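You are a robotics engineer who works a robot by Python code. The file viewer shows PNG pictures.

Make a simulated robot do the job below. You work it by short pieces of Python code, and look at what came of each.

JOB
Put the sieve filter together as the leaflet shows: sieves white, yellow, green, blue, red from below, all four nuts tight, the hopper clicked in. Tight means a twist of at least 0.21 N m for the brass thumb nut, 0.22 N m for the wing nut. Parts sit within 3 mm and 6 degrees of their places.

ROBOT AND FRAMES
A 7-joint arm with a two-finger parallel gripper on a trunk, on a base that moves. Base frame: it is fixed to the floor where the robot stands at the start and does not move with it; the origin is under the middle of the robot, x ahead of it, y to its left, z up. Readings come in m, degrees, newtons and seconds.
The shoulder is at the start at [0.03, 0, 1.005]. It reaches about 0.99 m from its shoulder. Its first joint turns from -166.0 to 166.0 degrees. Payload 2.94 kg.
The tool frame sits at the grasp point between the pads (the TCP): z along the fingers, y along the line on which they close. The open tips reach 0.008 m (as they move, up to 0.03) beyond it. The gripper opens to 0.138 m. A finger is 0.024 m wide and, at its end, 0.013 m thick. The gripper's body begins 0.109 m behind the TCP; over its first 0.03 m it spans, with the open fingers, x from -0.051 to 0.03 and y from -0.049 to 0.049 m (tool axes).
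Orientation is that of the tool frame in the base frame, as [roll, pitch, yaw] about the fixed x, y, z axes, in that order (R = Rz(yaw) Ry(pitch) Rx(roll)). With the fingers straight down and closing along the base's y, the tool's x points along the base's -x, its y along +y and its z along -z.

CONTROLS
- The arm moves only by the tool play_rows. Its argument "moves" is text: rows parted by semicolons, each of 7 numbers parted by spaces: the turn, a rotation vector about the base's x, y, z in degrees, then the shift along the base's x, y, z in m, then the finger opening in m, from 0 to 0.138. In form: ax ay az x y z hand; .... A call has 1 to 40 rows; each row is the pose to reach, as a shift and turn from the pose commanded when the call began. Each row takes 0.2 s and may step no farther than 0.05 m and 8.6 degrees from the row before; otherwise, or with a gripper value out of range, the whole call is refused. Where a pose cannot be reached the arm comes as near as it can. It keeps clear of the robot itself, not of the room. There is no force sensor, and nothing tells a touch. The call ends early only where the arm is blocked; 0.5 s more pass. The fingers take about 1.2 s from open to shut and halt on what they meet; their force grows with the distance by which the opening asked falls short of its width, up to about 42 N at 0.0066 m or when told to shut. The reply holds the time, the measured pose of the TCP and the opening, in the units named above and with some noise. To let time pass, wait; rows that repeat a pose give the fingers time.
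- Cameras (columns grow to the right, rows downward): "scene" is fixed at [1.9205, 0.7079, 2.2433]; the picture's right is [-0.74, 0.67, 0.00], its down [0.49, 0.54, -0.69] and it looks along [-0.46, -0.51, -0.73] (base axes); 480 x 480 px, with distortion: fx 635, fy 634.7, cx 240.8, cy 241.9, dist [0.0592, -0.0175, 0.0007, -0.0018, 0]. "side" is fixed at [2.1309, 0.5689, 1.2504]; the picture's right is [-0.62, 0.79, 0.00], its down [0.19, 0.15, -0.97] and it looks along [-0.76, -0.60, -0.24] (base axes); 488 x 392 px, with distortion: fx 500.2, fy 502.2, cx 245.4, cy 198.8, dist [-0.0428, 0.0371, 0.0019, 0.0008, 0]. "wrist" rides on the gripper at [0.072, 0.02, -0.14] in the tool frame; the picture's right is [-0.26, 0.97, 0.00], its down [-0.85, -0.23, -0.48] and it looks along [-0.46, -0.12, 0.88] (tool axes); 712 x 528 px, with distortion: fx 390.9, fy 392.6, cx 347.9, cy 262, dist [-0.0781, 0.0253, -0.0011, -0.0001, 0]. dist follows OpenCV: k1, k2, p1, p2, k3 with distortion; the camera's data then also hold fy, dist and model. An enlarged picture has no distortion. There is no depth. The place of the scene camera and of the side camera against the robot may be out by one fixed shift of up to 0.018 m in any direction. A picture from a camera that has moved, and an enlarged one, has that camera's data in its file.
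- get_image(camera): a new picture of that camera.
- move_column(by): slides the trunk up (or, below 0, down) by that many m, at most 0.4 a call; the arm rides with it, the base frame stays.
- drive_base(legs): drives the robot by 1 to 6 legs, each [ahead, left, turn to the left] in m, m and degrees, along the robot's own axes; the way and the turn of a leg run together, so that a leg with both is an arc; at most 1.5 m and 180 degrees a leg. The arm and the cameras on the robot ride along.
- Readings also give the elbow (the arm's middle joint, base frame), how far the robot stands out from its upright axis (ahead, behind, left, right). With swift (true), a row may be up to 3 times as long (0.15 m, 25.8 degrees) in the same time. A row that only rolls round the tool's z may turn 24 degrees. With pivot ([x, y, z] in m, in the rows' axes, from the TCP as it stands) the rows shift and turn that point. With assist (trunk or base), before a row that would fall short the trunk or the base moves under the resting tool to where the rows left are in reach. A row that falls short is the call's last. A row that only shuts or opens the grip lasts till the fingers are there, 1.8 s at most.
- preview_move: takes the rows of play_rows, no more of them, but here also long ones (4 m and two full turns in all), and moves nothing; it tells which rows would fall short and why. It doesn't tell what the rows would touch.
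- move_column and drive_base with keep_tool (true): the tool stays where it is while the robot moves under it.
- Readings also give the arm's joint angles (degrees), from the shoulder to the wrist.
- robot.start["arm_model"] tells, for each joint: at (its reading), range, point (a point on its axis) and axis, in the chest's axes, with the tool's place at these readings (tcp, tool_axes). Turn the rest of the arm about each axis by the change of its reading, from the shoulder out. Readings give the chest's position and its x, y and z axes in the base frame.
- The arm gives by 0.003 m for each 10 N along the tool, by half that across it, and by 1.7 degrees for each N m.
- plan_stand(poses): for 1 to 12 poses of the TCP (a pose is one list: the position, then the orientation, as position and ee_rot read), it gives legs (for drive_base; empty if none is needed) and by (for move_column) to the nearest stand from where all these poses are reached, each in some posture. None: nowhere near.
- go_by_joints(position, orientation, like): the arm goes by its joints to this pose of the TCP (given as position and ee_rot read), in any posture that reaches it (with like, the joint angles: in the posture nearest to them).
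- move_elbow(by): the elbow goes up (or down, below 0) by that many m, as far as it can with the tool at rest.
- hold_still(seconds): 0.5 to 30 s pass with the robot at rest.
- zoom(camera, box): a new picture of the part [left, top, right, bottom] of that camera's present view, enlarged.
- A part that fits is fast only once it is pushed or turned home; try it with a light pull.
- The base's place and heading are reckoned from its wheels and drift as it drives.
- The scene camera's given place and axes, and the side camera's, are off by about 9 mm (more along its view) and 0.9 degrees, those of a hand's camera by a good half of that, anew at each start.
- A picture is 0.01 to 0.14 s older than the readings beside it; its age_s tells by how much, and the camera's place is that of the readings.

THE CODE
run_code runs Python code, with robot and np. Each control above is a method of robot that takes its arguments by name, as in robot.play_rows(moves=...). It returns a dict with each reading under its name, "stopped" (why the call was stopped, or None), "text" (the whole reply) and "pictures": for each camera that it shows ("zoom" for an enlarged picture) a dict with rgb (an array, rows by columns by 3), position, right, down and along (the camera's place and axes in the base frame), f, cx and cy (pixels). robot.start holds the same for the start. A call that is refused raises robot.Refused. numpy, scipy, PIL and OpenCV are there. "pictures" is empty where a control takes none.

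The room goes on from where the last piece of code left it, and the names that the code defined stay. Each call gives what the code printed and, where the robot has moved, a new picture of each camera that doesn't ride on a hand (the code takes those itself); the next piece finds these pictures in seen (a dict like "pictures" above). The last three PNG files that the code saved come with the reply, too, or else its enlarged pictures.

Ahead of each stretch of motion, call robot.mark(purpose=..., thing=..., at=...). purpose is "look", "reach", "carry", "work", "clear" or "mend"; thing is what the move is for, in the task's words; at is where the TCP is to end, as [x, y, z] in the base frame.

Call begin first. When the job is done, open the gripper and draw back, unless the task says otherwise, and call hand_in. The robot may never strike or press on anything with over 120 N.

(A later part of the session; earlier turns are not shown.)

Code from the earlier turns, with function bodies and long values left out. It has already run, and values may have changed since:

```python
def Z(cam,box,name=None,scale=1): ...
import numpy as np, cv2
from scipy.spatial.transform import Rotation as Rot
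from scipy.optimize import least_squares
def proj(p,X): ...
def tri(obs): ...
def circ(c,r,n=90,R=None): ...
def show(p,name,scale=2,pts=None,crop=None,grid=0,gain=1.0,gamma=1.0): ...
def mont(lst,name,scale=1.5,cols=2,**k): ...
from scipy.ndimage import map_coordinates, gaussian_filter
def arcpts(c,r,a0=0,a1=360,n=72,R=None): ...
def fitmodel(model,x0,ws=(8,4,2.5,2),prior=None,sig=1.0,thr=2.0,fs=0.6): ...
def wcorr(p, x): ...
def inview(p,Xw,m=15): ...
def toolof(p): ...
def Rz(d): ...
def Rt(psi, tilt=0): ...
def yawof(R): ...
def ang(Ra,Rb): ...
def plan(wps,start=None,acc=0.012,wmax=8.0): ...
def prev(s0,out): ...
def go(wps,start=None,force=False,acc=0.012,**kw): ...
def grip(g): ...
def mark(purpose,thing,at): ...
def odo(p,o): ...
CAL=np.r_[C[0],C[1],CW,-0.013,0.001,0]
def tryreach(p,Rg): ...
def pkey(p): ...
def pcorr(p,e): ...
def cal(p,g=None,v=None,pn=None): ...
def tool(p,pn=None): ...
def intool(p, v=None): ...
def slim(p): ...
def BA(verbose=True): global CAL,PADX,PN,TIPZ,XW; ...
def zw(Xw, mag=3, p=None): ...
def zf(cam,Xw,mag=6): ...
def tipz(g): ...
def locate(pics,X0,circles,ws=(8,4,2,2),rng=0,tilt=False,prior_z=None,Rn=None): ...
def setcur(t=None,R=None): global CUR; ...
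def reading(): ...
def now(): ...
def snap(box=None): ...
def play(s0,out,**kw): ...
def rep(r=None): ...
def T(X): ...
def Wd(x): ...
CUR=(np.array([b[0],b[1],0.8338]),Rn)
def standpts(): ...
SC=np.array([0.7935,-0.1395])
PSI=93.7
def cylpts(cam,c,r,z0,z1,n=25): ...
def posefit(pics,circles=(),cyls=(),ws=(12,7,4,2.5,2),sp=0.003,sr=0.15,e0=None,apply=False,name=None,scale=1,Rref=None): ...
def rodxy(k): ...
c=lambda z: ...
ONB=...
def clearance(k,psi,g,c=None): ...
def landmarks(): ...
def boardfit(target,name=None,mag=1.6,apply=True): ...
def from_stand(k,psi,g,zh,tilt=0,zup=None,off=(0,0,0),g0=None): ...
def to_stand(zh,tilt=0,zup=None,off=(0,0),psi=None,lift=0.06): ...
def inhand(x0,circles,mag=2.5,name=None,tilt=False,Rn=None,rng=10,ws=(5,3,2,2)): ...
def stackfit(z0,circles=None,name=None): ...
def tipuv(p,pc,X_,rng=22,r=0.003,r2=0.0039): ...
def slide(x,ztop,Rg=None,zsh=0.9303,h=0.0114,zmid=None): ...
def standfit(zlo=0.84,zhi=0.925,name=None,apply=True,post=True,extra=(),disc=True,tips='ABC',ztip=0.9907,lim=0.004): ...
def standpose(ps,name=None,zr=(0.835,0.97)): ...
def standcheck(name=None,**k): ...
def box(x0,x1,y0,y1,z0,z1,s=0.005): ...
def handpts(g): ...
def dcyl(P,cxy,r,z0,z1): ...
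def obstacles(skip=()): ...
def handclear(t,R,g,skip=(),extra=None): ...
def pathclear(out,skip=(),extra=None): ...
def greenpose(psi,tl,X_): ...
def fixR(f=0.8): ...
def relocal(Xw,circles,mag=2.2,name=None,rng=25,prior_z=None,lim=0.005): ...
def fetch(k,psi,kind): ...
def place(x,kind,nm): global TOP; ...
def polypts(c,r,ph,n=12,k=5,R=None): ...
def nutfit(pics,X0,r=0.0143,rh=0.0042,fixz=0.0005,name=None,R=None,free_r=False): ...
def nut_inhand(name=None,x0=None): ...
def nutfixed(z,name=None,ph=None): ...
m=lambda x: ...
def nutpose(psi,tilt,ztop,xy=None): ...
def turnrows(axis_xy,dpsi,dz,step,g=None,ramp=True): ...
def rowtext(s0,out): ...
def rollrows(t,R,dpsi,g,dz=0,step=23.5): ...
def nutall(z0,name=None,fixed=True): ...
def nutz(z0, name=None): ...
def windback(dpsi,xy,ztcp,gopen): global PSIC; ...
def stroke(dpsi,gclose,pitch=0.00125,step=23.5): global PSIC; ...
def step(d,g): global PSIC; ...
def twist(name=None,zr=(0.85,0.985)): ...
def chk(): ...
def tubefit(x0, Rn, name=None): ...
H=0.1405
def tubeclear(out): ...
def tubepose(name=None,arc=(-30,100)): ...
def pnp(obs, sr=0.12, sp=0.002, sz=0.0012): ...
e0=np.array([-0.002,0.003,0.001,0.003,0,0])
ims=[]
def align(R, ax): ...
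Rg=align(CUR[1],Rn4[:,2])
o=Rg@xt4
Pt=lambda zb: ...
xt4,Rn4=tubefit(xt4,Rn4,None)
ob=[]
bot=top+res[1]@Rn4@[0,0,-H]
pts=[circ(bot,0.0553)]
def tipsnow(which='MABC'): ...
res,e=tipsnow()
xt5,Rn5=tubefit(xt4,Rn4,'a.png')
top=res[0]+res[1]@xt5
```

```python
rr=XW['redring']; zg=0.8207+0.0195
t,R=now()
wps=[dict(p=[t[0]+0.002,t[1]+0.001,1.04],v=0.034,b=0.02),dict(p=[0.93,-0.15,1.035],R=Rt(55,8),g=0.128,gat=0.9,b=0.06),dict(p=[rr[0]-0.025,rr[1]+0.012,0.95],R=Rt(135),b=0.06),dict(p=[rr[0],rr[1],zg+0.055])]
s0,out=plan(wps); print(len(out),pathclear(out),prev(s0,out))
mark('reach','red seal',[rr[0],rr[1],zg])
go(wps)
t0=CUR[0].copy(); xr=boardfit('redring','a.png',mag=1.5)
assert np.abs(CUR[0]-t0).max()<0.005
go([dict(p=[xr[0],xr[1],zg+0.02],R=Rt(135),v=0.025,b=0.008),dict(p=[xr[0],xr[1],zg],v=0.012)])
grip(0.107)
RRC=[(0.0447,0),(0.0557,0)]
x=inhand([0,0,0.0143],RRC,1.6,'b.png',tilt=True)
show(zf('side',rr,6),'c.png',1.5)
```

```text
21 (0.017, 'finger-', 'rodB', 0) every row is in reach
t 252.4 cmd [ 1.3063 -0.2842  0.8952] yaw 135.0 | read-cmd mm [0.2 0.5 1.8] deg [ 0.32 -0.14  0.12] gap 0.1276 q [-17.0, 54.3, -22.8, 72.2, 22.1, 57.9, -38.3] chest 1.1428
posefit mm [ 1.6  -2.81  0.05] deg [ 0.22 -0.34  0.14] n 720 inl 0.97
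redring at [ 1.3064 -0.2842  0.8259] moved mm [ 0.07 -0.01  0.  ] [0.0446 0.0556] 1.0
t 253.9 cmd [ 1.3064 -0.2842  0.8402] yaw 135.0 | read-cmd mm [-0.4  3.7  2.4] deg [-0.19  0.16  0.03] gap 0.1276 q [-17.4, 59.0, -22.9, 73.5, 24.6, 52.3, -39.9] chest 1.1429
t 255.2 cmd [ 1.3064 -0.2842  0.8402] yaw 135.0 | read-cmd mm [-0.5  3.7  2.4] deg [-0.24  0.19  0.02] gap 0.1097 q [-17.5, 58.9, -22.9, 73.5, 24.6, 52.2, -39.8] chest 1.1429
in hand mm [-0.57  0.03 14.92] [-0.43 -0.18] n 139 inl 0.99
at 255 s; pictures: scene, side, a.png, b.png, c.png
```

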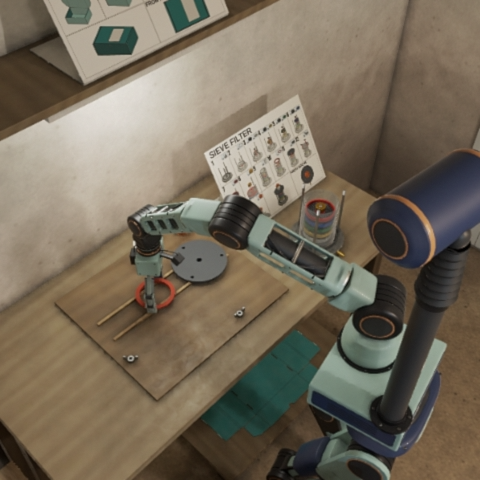

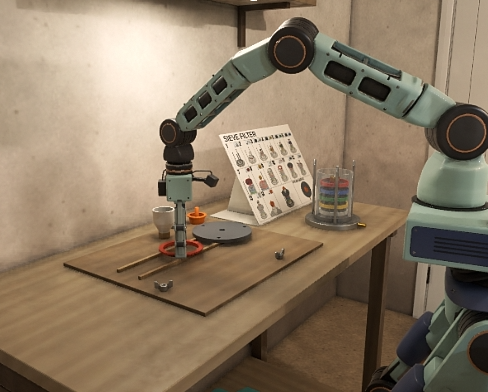

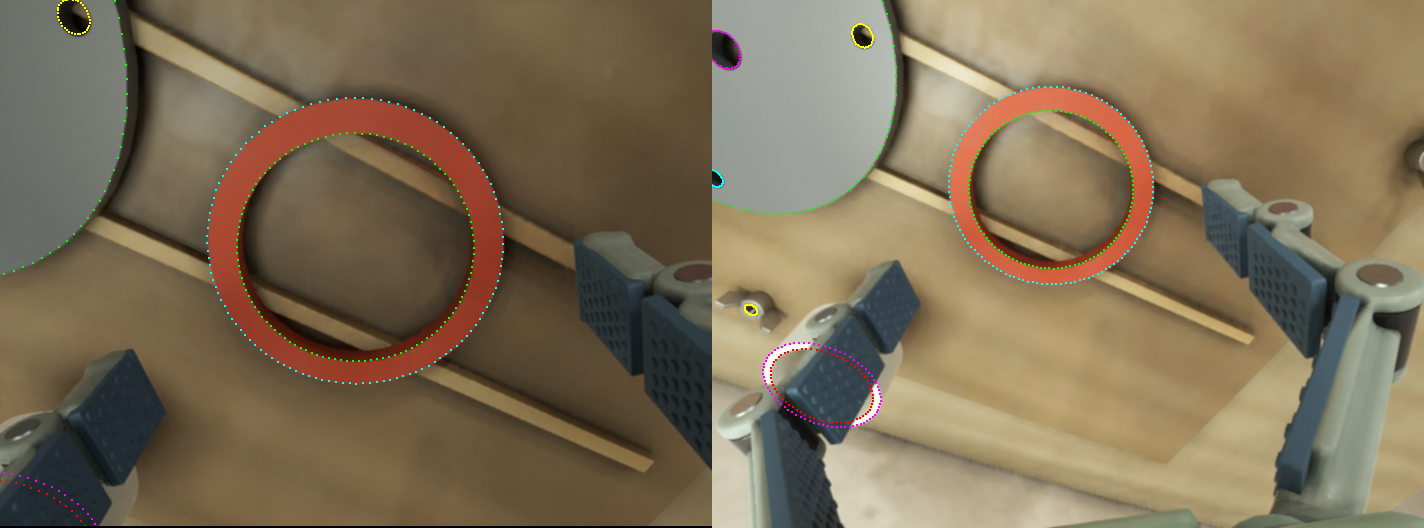

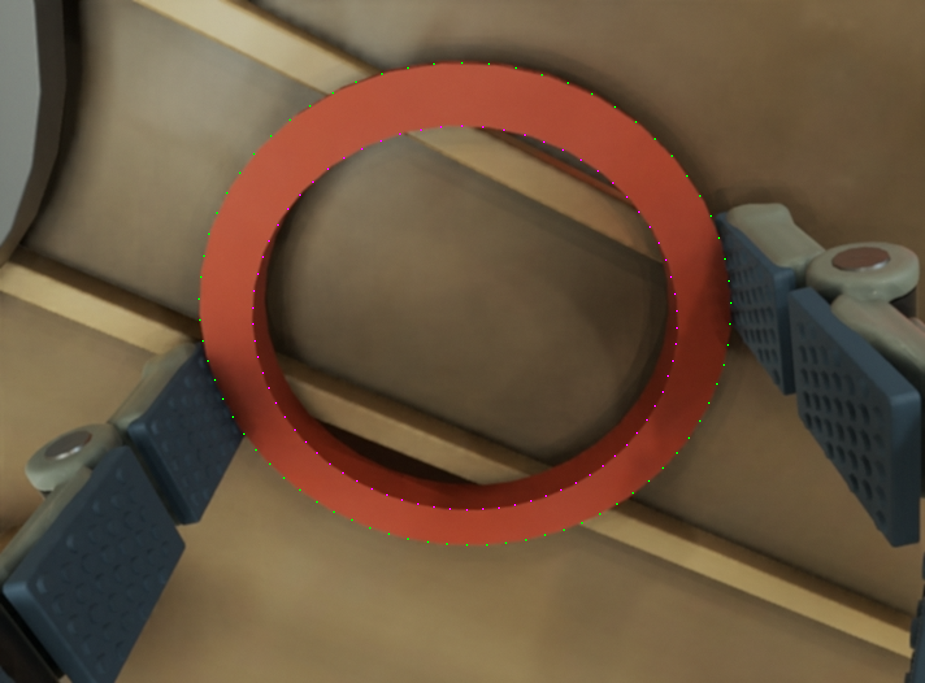

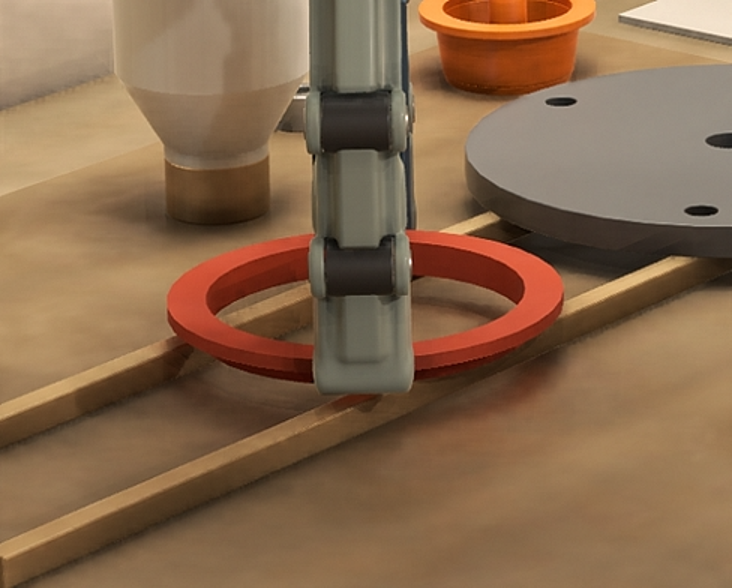

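```python
ONB.discard('redring')
mark('carry','red seal',[SC[0],SC[1],0.981])
go(to_stand(0.996,zup=1.036,off=np.array([0.0018,-0.0015]),lift=0.085))
standfit(name='a.png',tips='BC',disc=False)
x=inhand([0,0,0.0145],RRC,1.6,'b.png',tilt=True)
print('ring - axis mm',(Wd(x[:3])[:2]-SC)*1e3, Wd(x[:3]))
ps=[cal(zf('side',c(0.965))),cal(zf('scene',c(0.965)))]
xq,i=locate(ps,c(0.9608),[(0.0553,0,-50,130)],ws=(3,2,2),prior_z=0.0003); print('tube top (fixed)',xq,(xq[:2]-SC)*1e3,i['inl'])
xq2,i2=locate(ps,Wd(x[:3]),RRC,ws=(3,2,2)); print('ring (fixed)',xq2,(xq2[:2]-SC)*1e3,i2['inl'])
mont([show(p,None,1.5,pts=i['pts']+i2['pts']) for p in ps],'c.png')
```

```text
t 259.8 cmd [ 0.7953 -0.141   0.996 ] yaw 93.7 | read-cmd mm [-2.3  3.1  2.2] deg [0.15 0.49 0.04] gap 0.1097 q [21.9, 37.6, -41.4, 92.1, 27.0, 60.5, -58.8] chest 1.1427
tips ['B', 'C'] mm [-2.23  1.99  0.75] deg [ 0.16  0.45 -0.11] res [-0.3 -0.7  0.2  0.6]
in hand mm [-0.55 -0.03 15.04] [-0.49 -0.37] n 120 inl 0.92
ring - axis mm [-0.5164 -0.0256] [ 0.793  -0.1395  0.9817]
tube top (fixed) [ 0.7934 -0.1396  0.9612] [-0.0797 -0.1424] 0.7425742574257426
ring (fixed) [ 0.7947 -0.1379  0.9833] [1.191  1.6077] 0.7791411042944786
at 260 s; pictures: scene, side, a.png, b.png, c.png
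```

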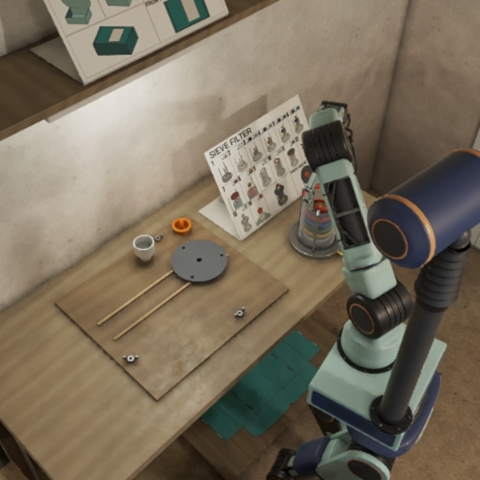

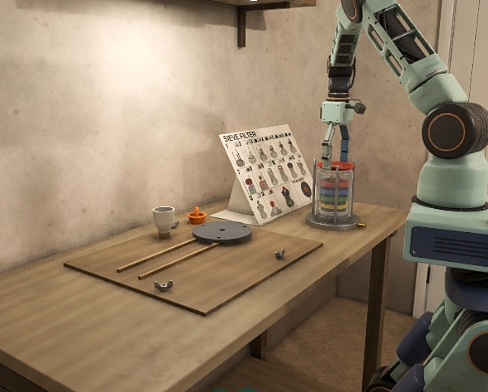

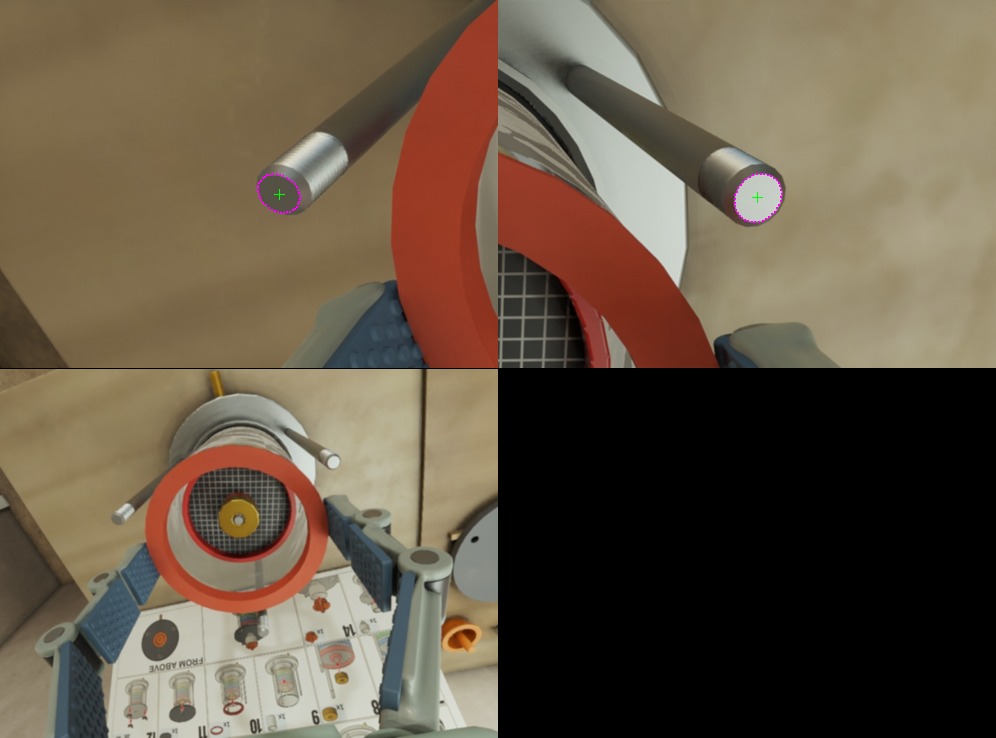

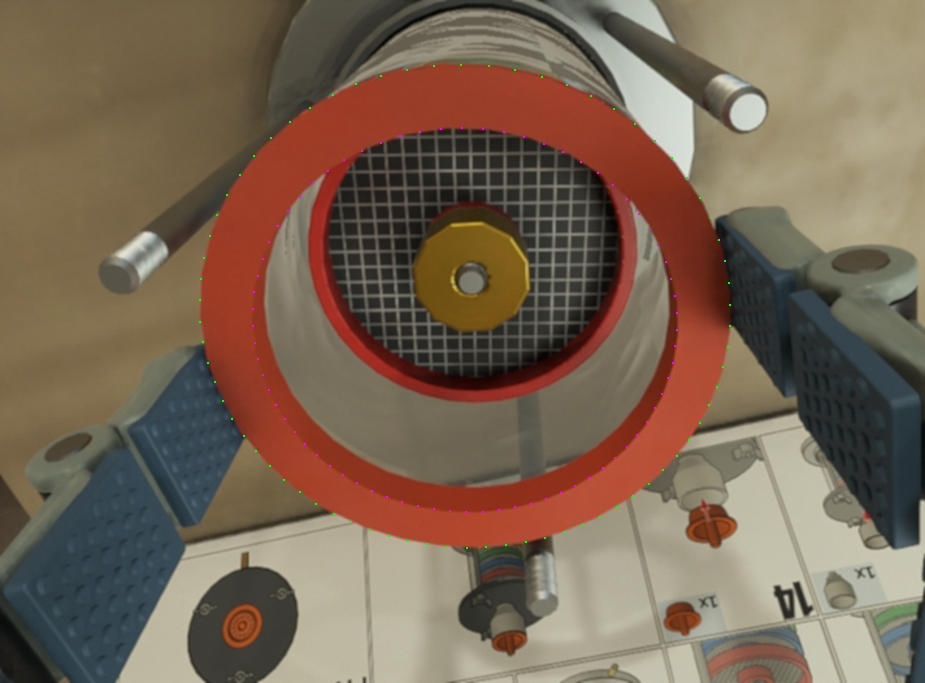

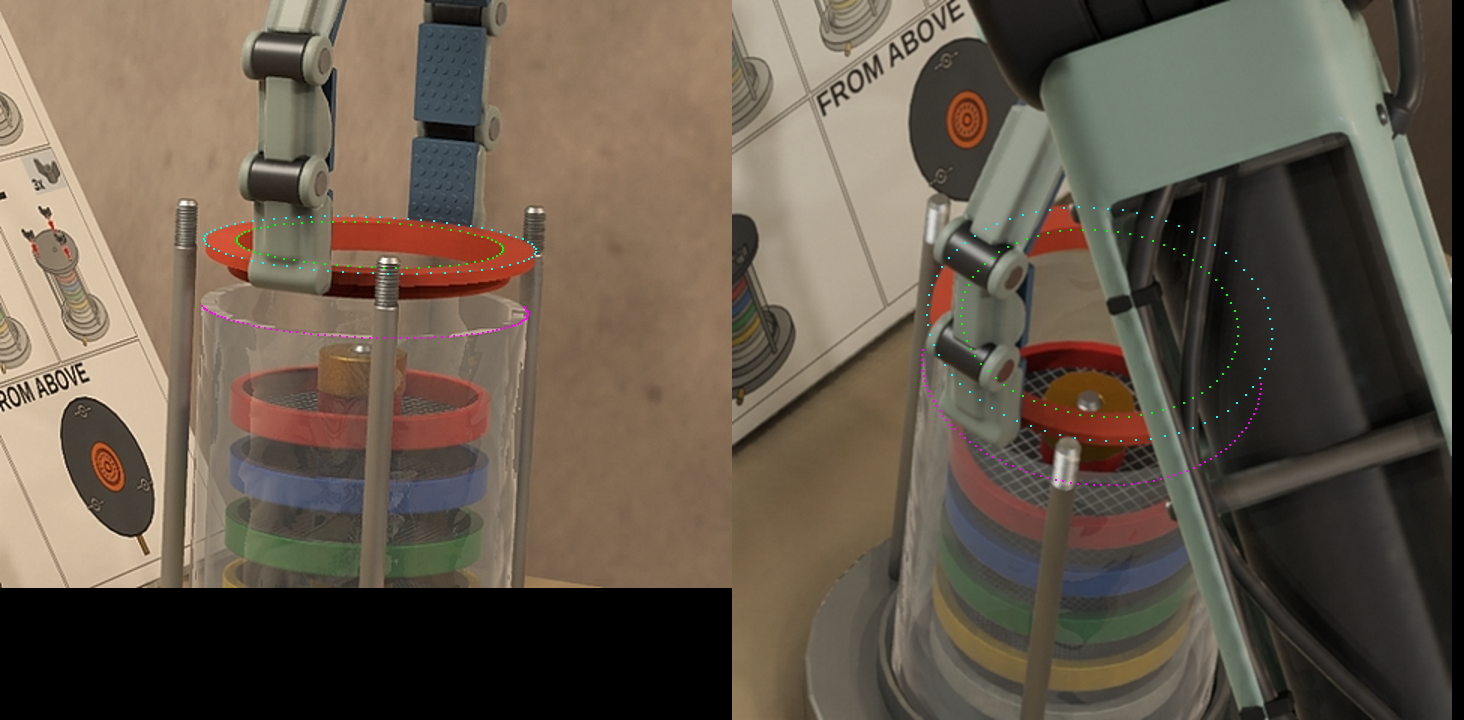

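```python
Rg=Rt(PSI); o=Rg@x[:3]; xy=SC+[0.0002,-0.0003]
go([dict(p=np.r_[xy,0.975]-o,R=Rg,v=0.006,b=0.002),dict(p=np.r_[xy,0.9658]-o,v=0.004)])
x2=inhand(x[:3],RRC,1.6,None,tilt=True)
ps=[cal(zf('side',c(0.965))),cal(zf('scene',c(0.965)))]
xq2,i2=locate(ps,Wd(x[:3]),RRC,ws=(3,2,2),tilt=True); print('ring (fixed)',xq2,i2['inl'])
assert xq2[2]<0.969
mark('clear','red seal',CUR[0])
grip(0.124)
x3=inhand(x[:3],RRC,1.6,'b.png',tilt=True)
ps=[cal(zf('side',c(0.965))),cal(zf('scene',c(0.965)))]
xq2,i2=locate(ps,c(0.965),RRC,ws=(3,2,2),tilt=True); print('ring (fixed)',xq2,i2['inl'],'wrist',Wd(x3[:3]))
mont([show(p,None,1.5,pts=i2['pts']) for p in ps],'c.png')
```

```text
t 260.9 cmd [ 0.7937 -0.1392  0.9808] yaw 93.7 | read-cmd mm [2.4 0.7 1.8] deg [ 0.19 -0.07  0.02] gap 0.1097 q [22.9, 38.9, -40.2, 92.6, 28.1, 59.2, -59.6] chest 1.1428
in hand mm [-0.56 -0.01 15.02] [-0.41 -0.34] n 123 inl 0.94
ring (fixed) [ 0.7934 -0.1398  0.9669  0.0005 -0.0125] 0.7868852459016393
t 261.4 cmd [ 0.7937 -0.1392  0.9808] yaw 93.7 | read-cmd mm [2.4 0.8 1.8] deg [ 0.18 -0.03  0.02] gap 0.1246 q [22.8, 38.9, -40.2, 92.7, 28.1, 59.1, -59.6] chest 1.1427
in hand mm [-0.72 -0.07 17.03] [ 0.09 -0.5 ] n 130 inl 0.94
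ring (fixed) [ 0.7935 -0.1396  0.965   0.0008 -0.0009] 0.8736263736263736 wrist [ 0.7937 -0.14    0.9638]
at 261 s; pictures: scene, side, b.png, c.png
```

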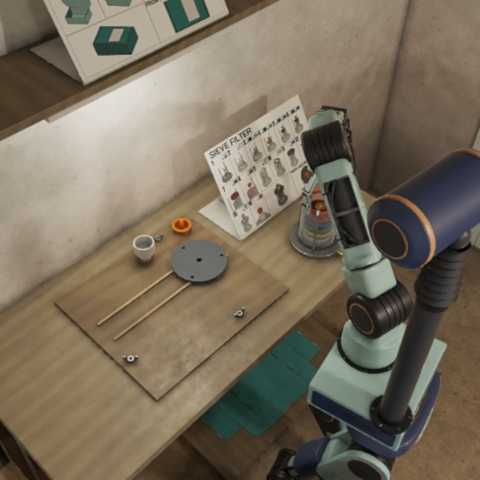

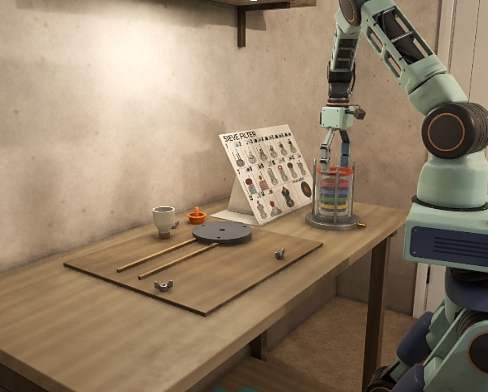

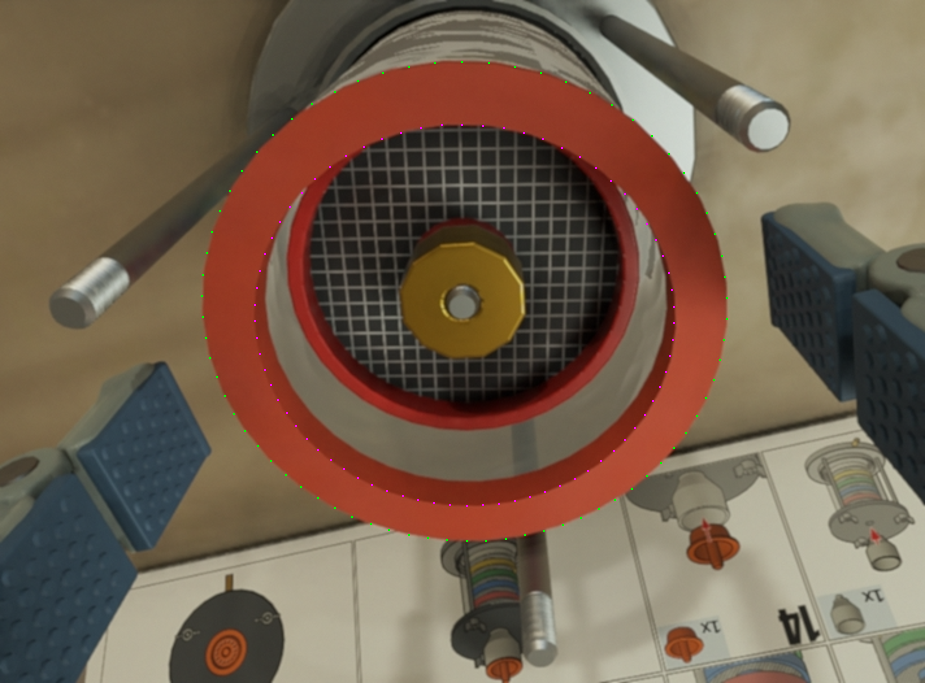

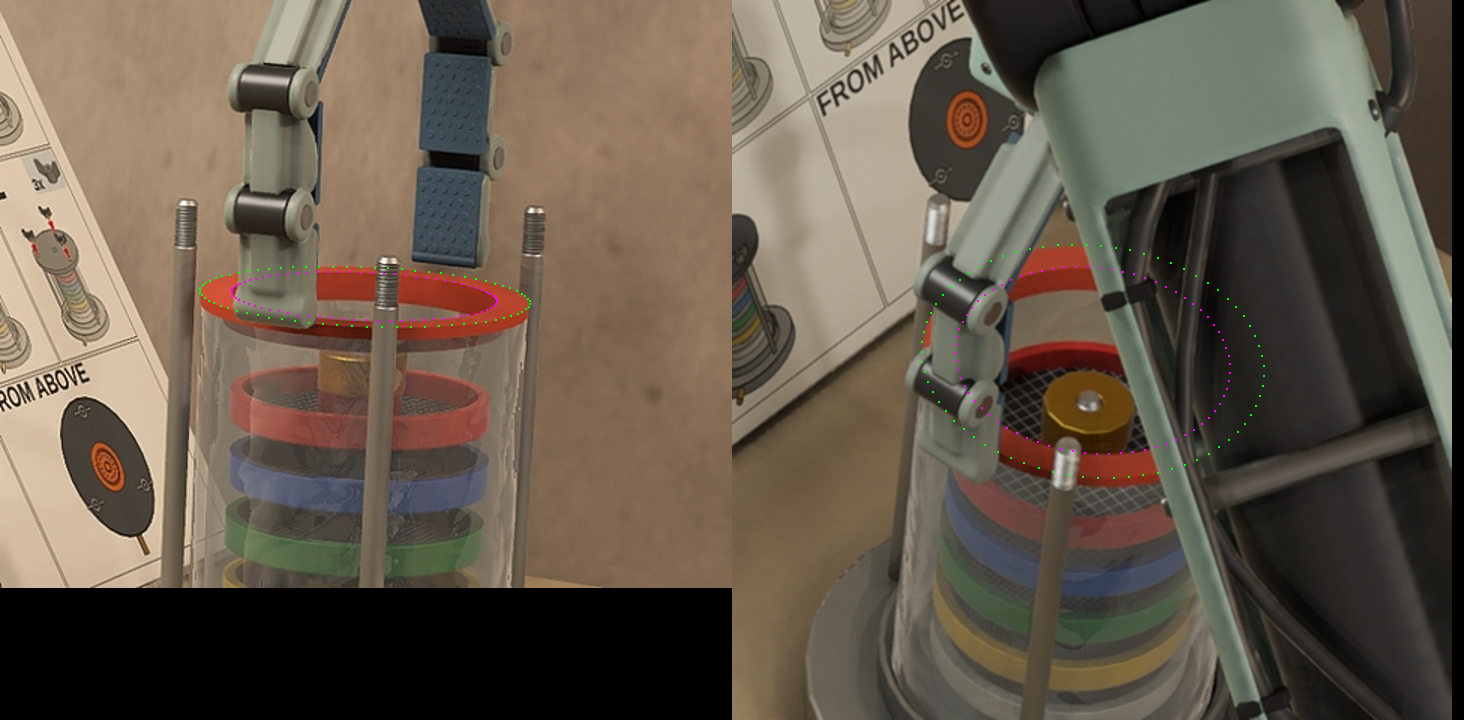

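```python
pa=[cal(zf('side',[1.24,-0.29,0.815])),cal(zf('scene',[1.24,-0.29,0.815])),cal(zf('side',[1.45,-0.27,0.815])),cal(zf('scene',[1.43,-0.27,0.815]))]
lid=XW['lid'].copy()
def railm(x):
    th=np.radians(x[0]); u=np.array([np.cos(th),np.sin(th),0]); n=np.array([-u[1],u[0],0]); out=[]
    for p,s in zip(pa,[np.linspace(0.095,0.18,25)]*2+[np.linspace(0.25,0.345,25)]*2):
        for cn in (x[1],x[2]):
            for dn,z in ((x[3]/2,x[4]),(-x[3]/2,x[4]),(x[3]/2,x[5])):
                P=np.r_[lid[:2],0]+np.outer(s,u)+n*(cn+dn)+[0,0,z]; out.append((p,P,np.tile(u,(len(s),1))))
    return out
xr_,i=fitmodel(railm,[4.6,0.027,-0.027,0.006,0.8158,0.8078],(5,3,2,1.5)); print(xr_,i['n'],i['inl'])
its=railm(xr_); mont([show(p,None,1.4,pts=[it[1] for it in its if it[0] is p]) for p in pa],'a.png')
pl=[cal(zf('side',lid)),cal(zf('scene',lid))]
m=lambda x:[it for p in pl for it in ((p,*arcpts([x[0],x[1],x[2]],x[4],n=120)),(p,*arcpts([x[0],x[1],x[3]],x[4],-10,100,n=60)))]
xl,i=fitmodel(m,[*lid,0.8158,0.0833],(3,2,1.5)); print('lid',xl,i['inl'])
# leaflet corners and the robot's hip
sc=cal(seen['scene']); si=cal(seen['side'])
print('leaflet',tri([(sc,(241,241.5)),(si,(260.5,226))])[0],tri([(sc,(204,153)),(si,(219.5,134))])[0],tri([(sc,(298,95)),(si,(289,124))])[0])
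ph=Z('scene',[290,290,480,480]); show(cal(ph),'b.png',2,grid=50)
```

```text
[ 3.9705  0.0304 -0.0256  0.006   0.8156  0.8106] 273 0.9560439560439561
lid [ 1.134  -0.2985  0.8259  0.8161  0.0831] 0.9877300613496932
leaflet [ 0.975  -0.2855  0.8022] [ 0.9879 -0.4364  1.0683] [ 0.5693 -0.4631  1.0669]
at 261 s; pictures: a.png, b.png
```

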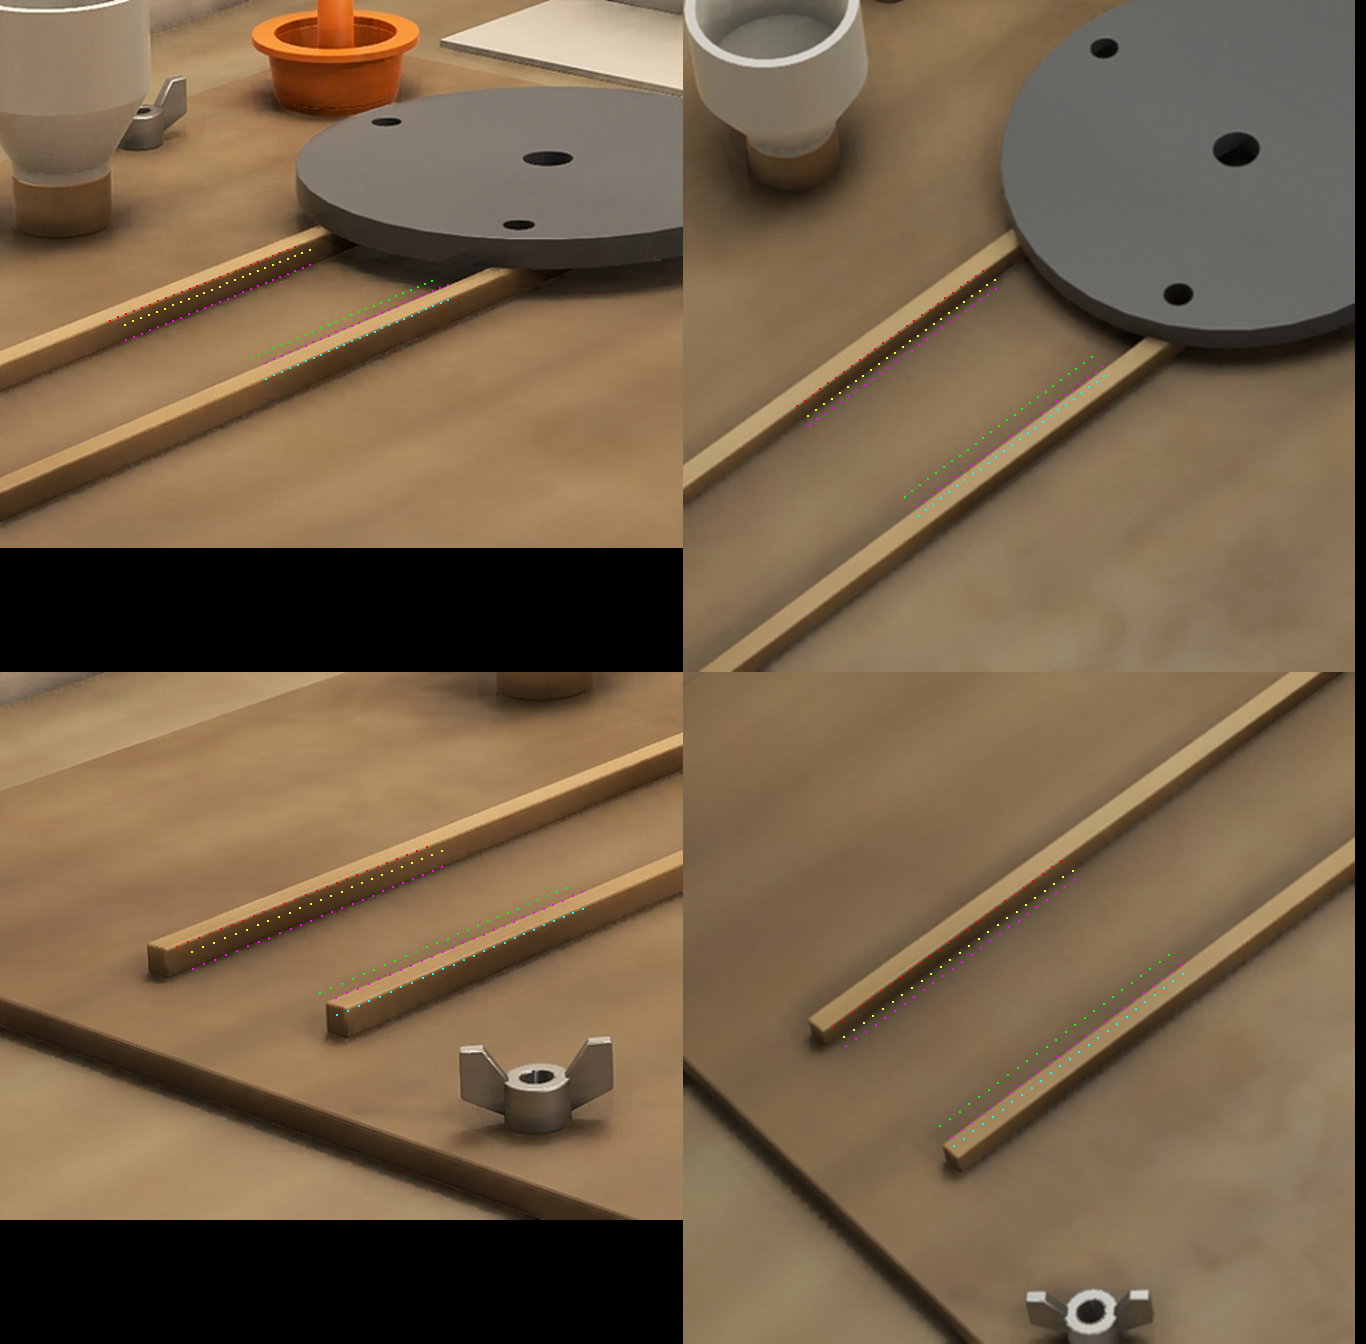

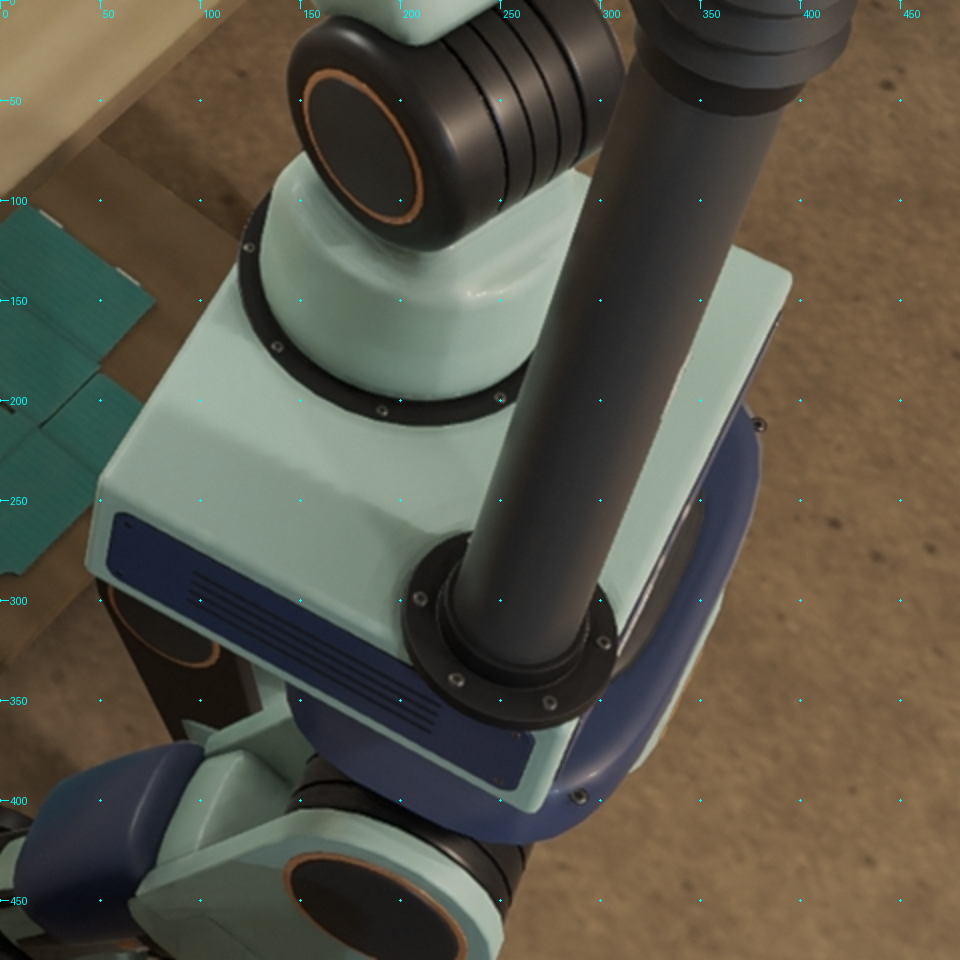

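```python
ps=robot.get_image(camera='scene')['pictures']['scene']; pd=robot.get_image(camera='side')['pictures']['side']
mont([show(ps,None,1.6),show(pd,None,1.6)],'a.png',cols=2)
p1=zf('scene',XW['lid'],4); p2=zf('side',XW['lid'],3.5)
show(p1,'b.png',2); show(p2,'c.png',2)
print(p1['rgb'].shape,p2['rgb'].shape)
```

```text
(480, 480, 3) (392, 488, 3)
at 261 s; pictures: a.png, b.png, c.png
```

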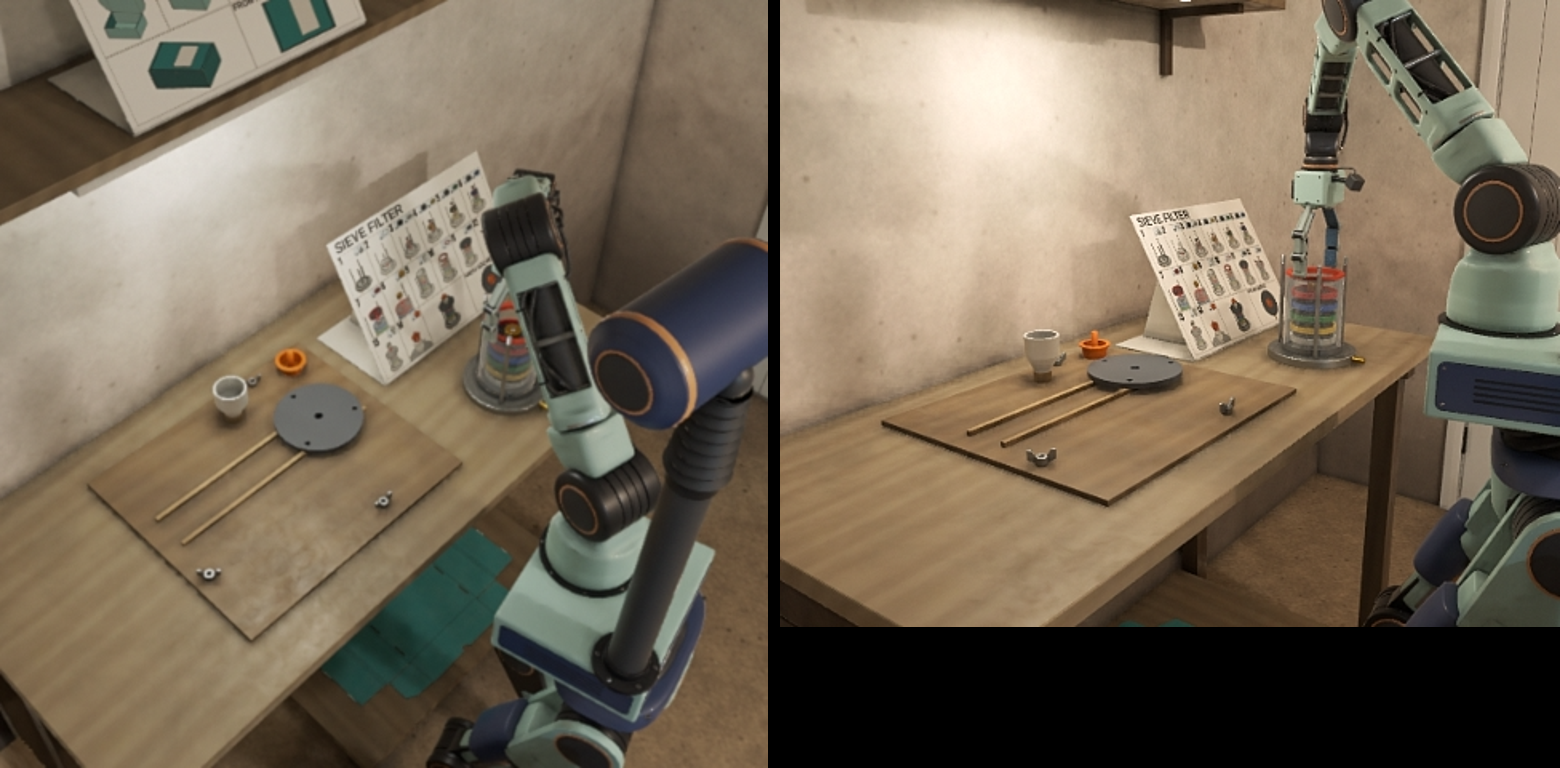

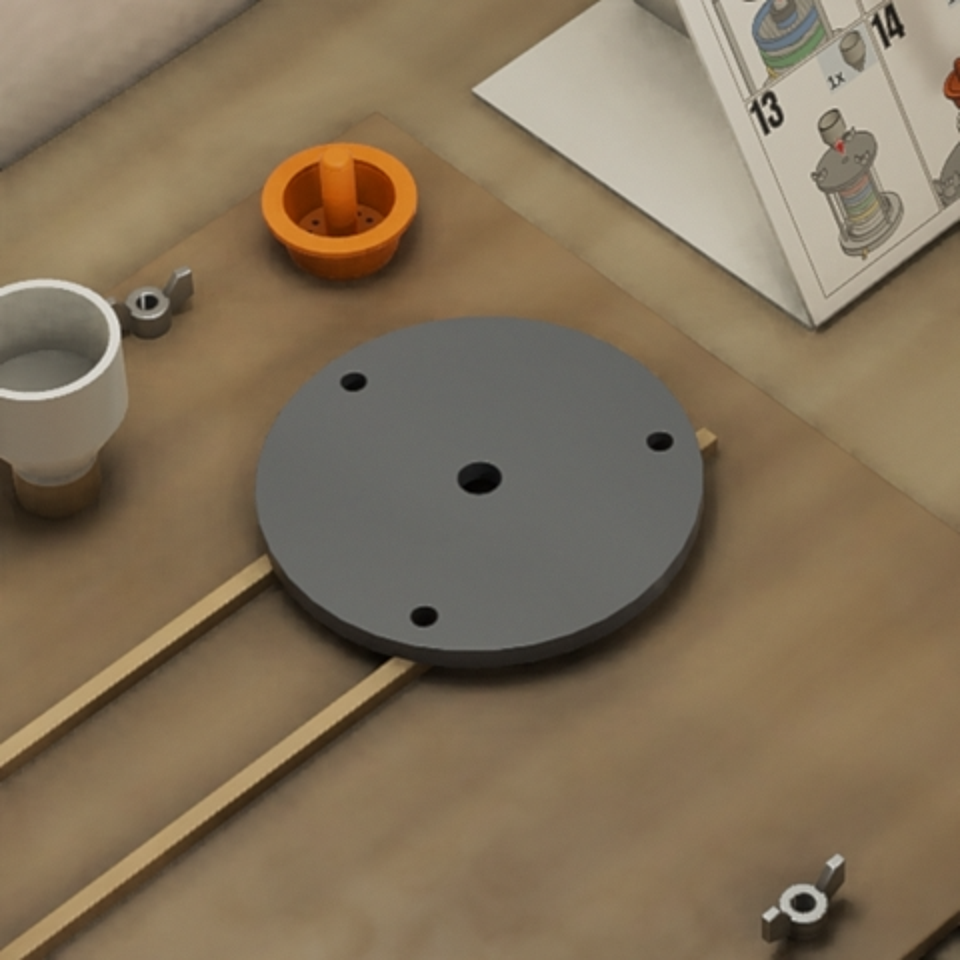

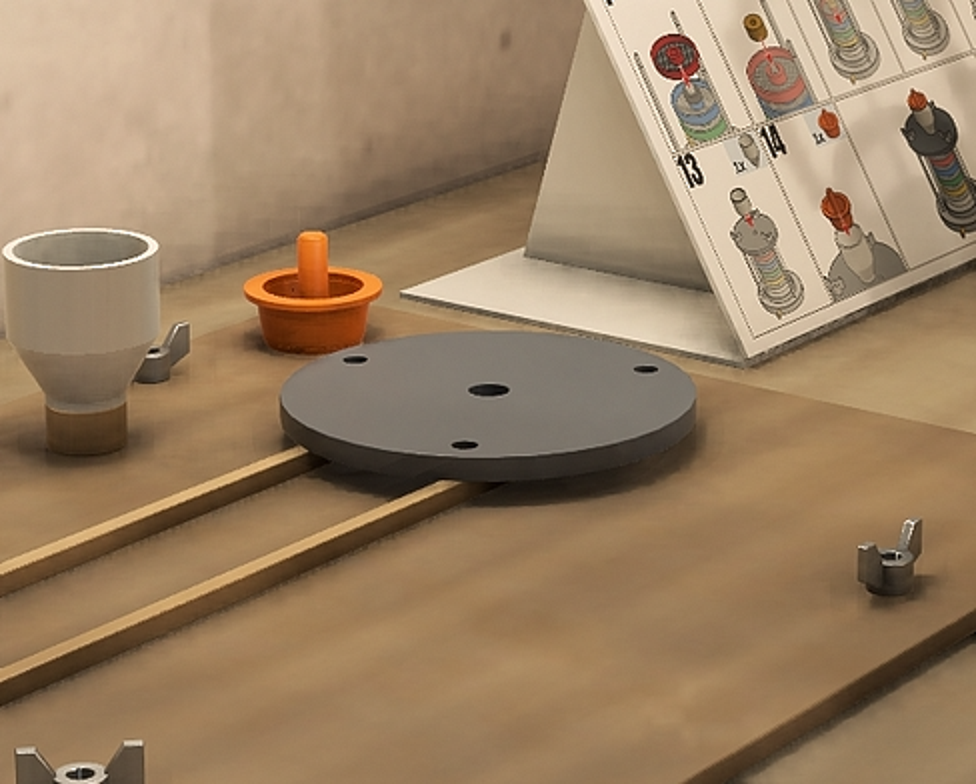

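```python
LC=np.array([1.134,-0.2985])
pa=cal(zf('scene',[1.27,-0.29,0.815],4)); pb=cal(zf('side',[1.25,-0.29,0.815],4))
# rectified top views at the rail-top height
def rect(p,z,x0,x1,y0,y1,s=0.0004):
    xs=np.arange(x0,x1,s); ys=np.arange(y1,y0,-s); X,Y=np.meshgrid(xs,ys)
    uv=proj(p,np.c_[X.ravel(),Y.ravel(),np.full(X.size,z)]).astype(np.float32)
    return cv2.remap(p['rgb'],uv[:,0].reshape(X.shape),uv[:,1].reshape(X.shape),cv2.INTER_CUBIC)
u=np.array([np.cos(np.radians(4)),np.sin(np.radians(4))]); n=np.array([-u[1],u[0]])
for nm,p in (('scene',pa),('side',pb)):
    lat=np.arange(-0.05,0.05,0.0005)
    for s0_,s1_ in ((0.10,0.14),(0.18,0.22)):
        prof=[]
        for l in lat:
            P=np.array([np.r_[LC+u*s+n*l,0.8158] for s in np.linspace(s0_,s1_,30)]); uv=proj(p,P)
            prof.append(map_coordinates(p['rgb'].astype(float).mean(2),[uv[:,1],uv[:,0]],order=1).mean())
        prof=np.array(prof); d=np.gradient(prof)
        pk=[(round(lat[i]*1e3,1),round(d[i],1)) for i in range(1,len(d)-1) if abs(d[i])>2.0 and abs(d[i])>=abs(d[i-1]) and abs(d[i])>=abs(d[i+1])]
        print(nm,s0_,pk)
mont([show(pa,None,1.6),show(pb,None,1.6)],'a.png',cols=2)
p=zf('side',Wd([0,0,-0.02]),6); show(p,'b.png',2.2)
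w=snap(); show(w,'c.png',1.8)
am=robot.start['arm_model']; print(am)
```

```text
scene 0.1 [(np.float64(-36.5), np.float64(16.5)), (np.float64(-28.5), np.float64(-31.2)), (np.float64(-23.0), np.float64(9.2)), (np.float64(-20.5), np.float64(3.3)), (np.float64(34.0), np.float64(18.9)), (np.float64(41.5), np.float64(-31.8)), (np.float64(47.0), np.float64(6.9))]
scene 0.18 [(np.float64(-37.0), np.float64(18.3)), (np.float64(-29.0), np.float64(-27.6)), (np.float64(-23.5), np.float64(4.4)), (np.float64(-21.0), np.float64(3.3)), (np.float64(33.5), np.float64(17.8)), (np.float64(41.5), np.float64(-27.3))]
side 0.1 [(np.float64(-39.0), np.float64(-2.1)), (np.float64(-36.5), np.float64(16.2)), (np.float64(-31.0), np.float64(2.7)), (np.float64(-28.5), np.float64(-27.9)), (np.float64(-15.0), np.float64(-2.3)), (np.float64(-13.0), np.float64(10.4)), (np.float64(-10.0), np.float64(2.4)), (np.float64(32.0), np.float64(-3.5)), (np.float64(34.0), np.float64(20.4)), (np.float64(36.0), np.float64(-2.7)), (np.float64(39.5), np.float64(3.1)), (np.float64(42.0), np.float64(-28.2))]
side 0.18 [(np.float64(-39.0), np.float64(-2.6)), (np.float64(-37.0), np.float64(15.8)), (np.float64(-34.5), np.float64(-2.6)), (np.float64(-28.5), np.float64(-24.5)), (np.float64(-26.0), np.float64(2.3)), (np.float64(-14.5), np.float64(-2.9)), (np.float64(-12.5), np.float64(7.9)), (np.float64(-10.0), np.float64(2.9)), (np.float64(-7.5), np.float64(2.0)), (np.float64(32.0), np.float64(-3.0)), (np.float64(34.0), np.float64(15.2)), (np.float64(35.5), np.float64(-2.8)), (np.float64(39.5), np.float64(2.2)), (np.float64(42.0), np.float64(-23.3))]
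{'at': [10.43, 8.5, -14.44, 89.91, 2.13, 81.85, -25.01], 'range': [[-164.0, 164.0], [-84.0, 118.0], [-147.0, 147.0], [2.0, 147.0], [-164.0, 164.0], [-115.0, 115.0], [-172.0, 172.0]], 'point': [[0.03, 0.0, -0.14], [0.03, 0.0, 0.0], [0.0457, -0.0029, 0.1068], [0.113, -0.024, 0.3511], [0.2184, -0.0717, 0.3691], [0.4319, -0.1713, 0.3354], [0.4319, -0.1714, 0.2654]], 'axis': [[0.0, 0.0, -1.0], [0.181, 0.9835, 0.0], [0.1454, -0.0268, 0.989], [0.4178, 0.9078, -0.0369], [0.8971, -0.4186, -0.1417], [0.4228, 0.9062, 0.0], [0.0001, -0.0001, -1.0]], 'slides': [False, False, False, False, False, False, False], 'tcp': [0.432, -0.1714, 0.0634], 'tool_axes': [[-1.0, 0.0, -0.0001], [0.0, 1.0, -0.0001], [0.0001, -0.0001, -1.0]]}
at 261 s; pictures: a.png, b.png, c.png
```

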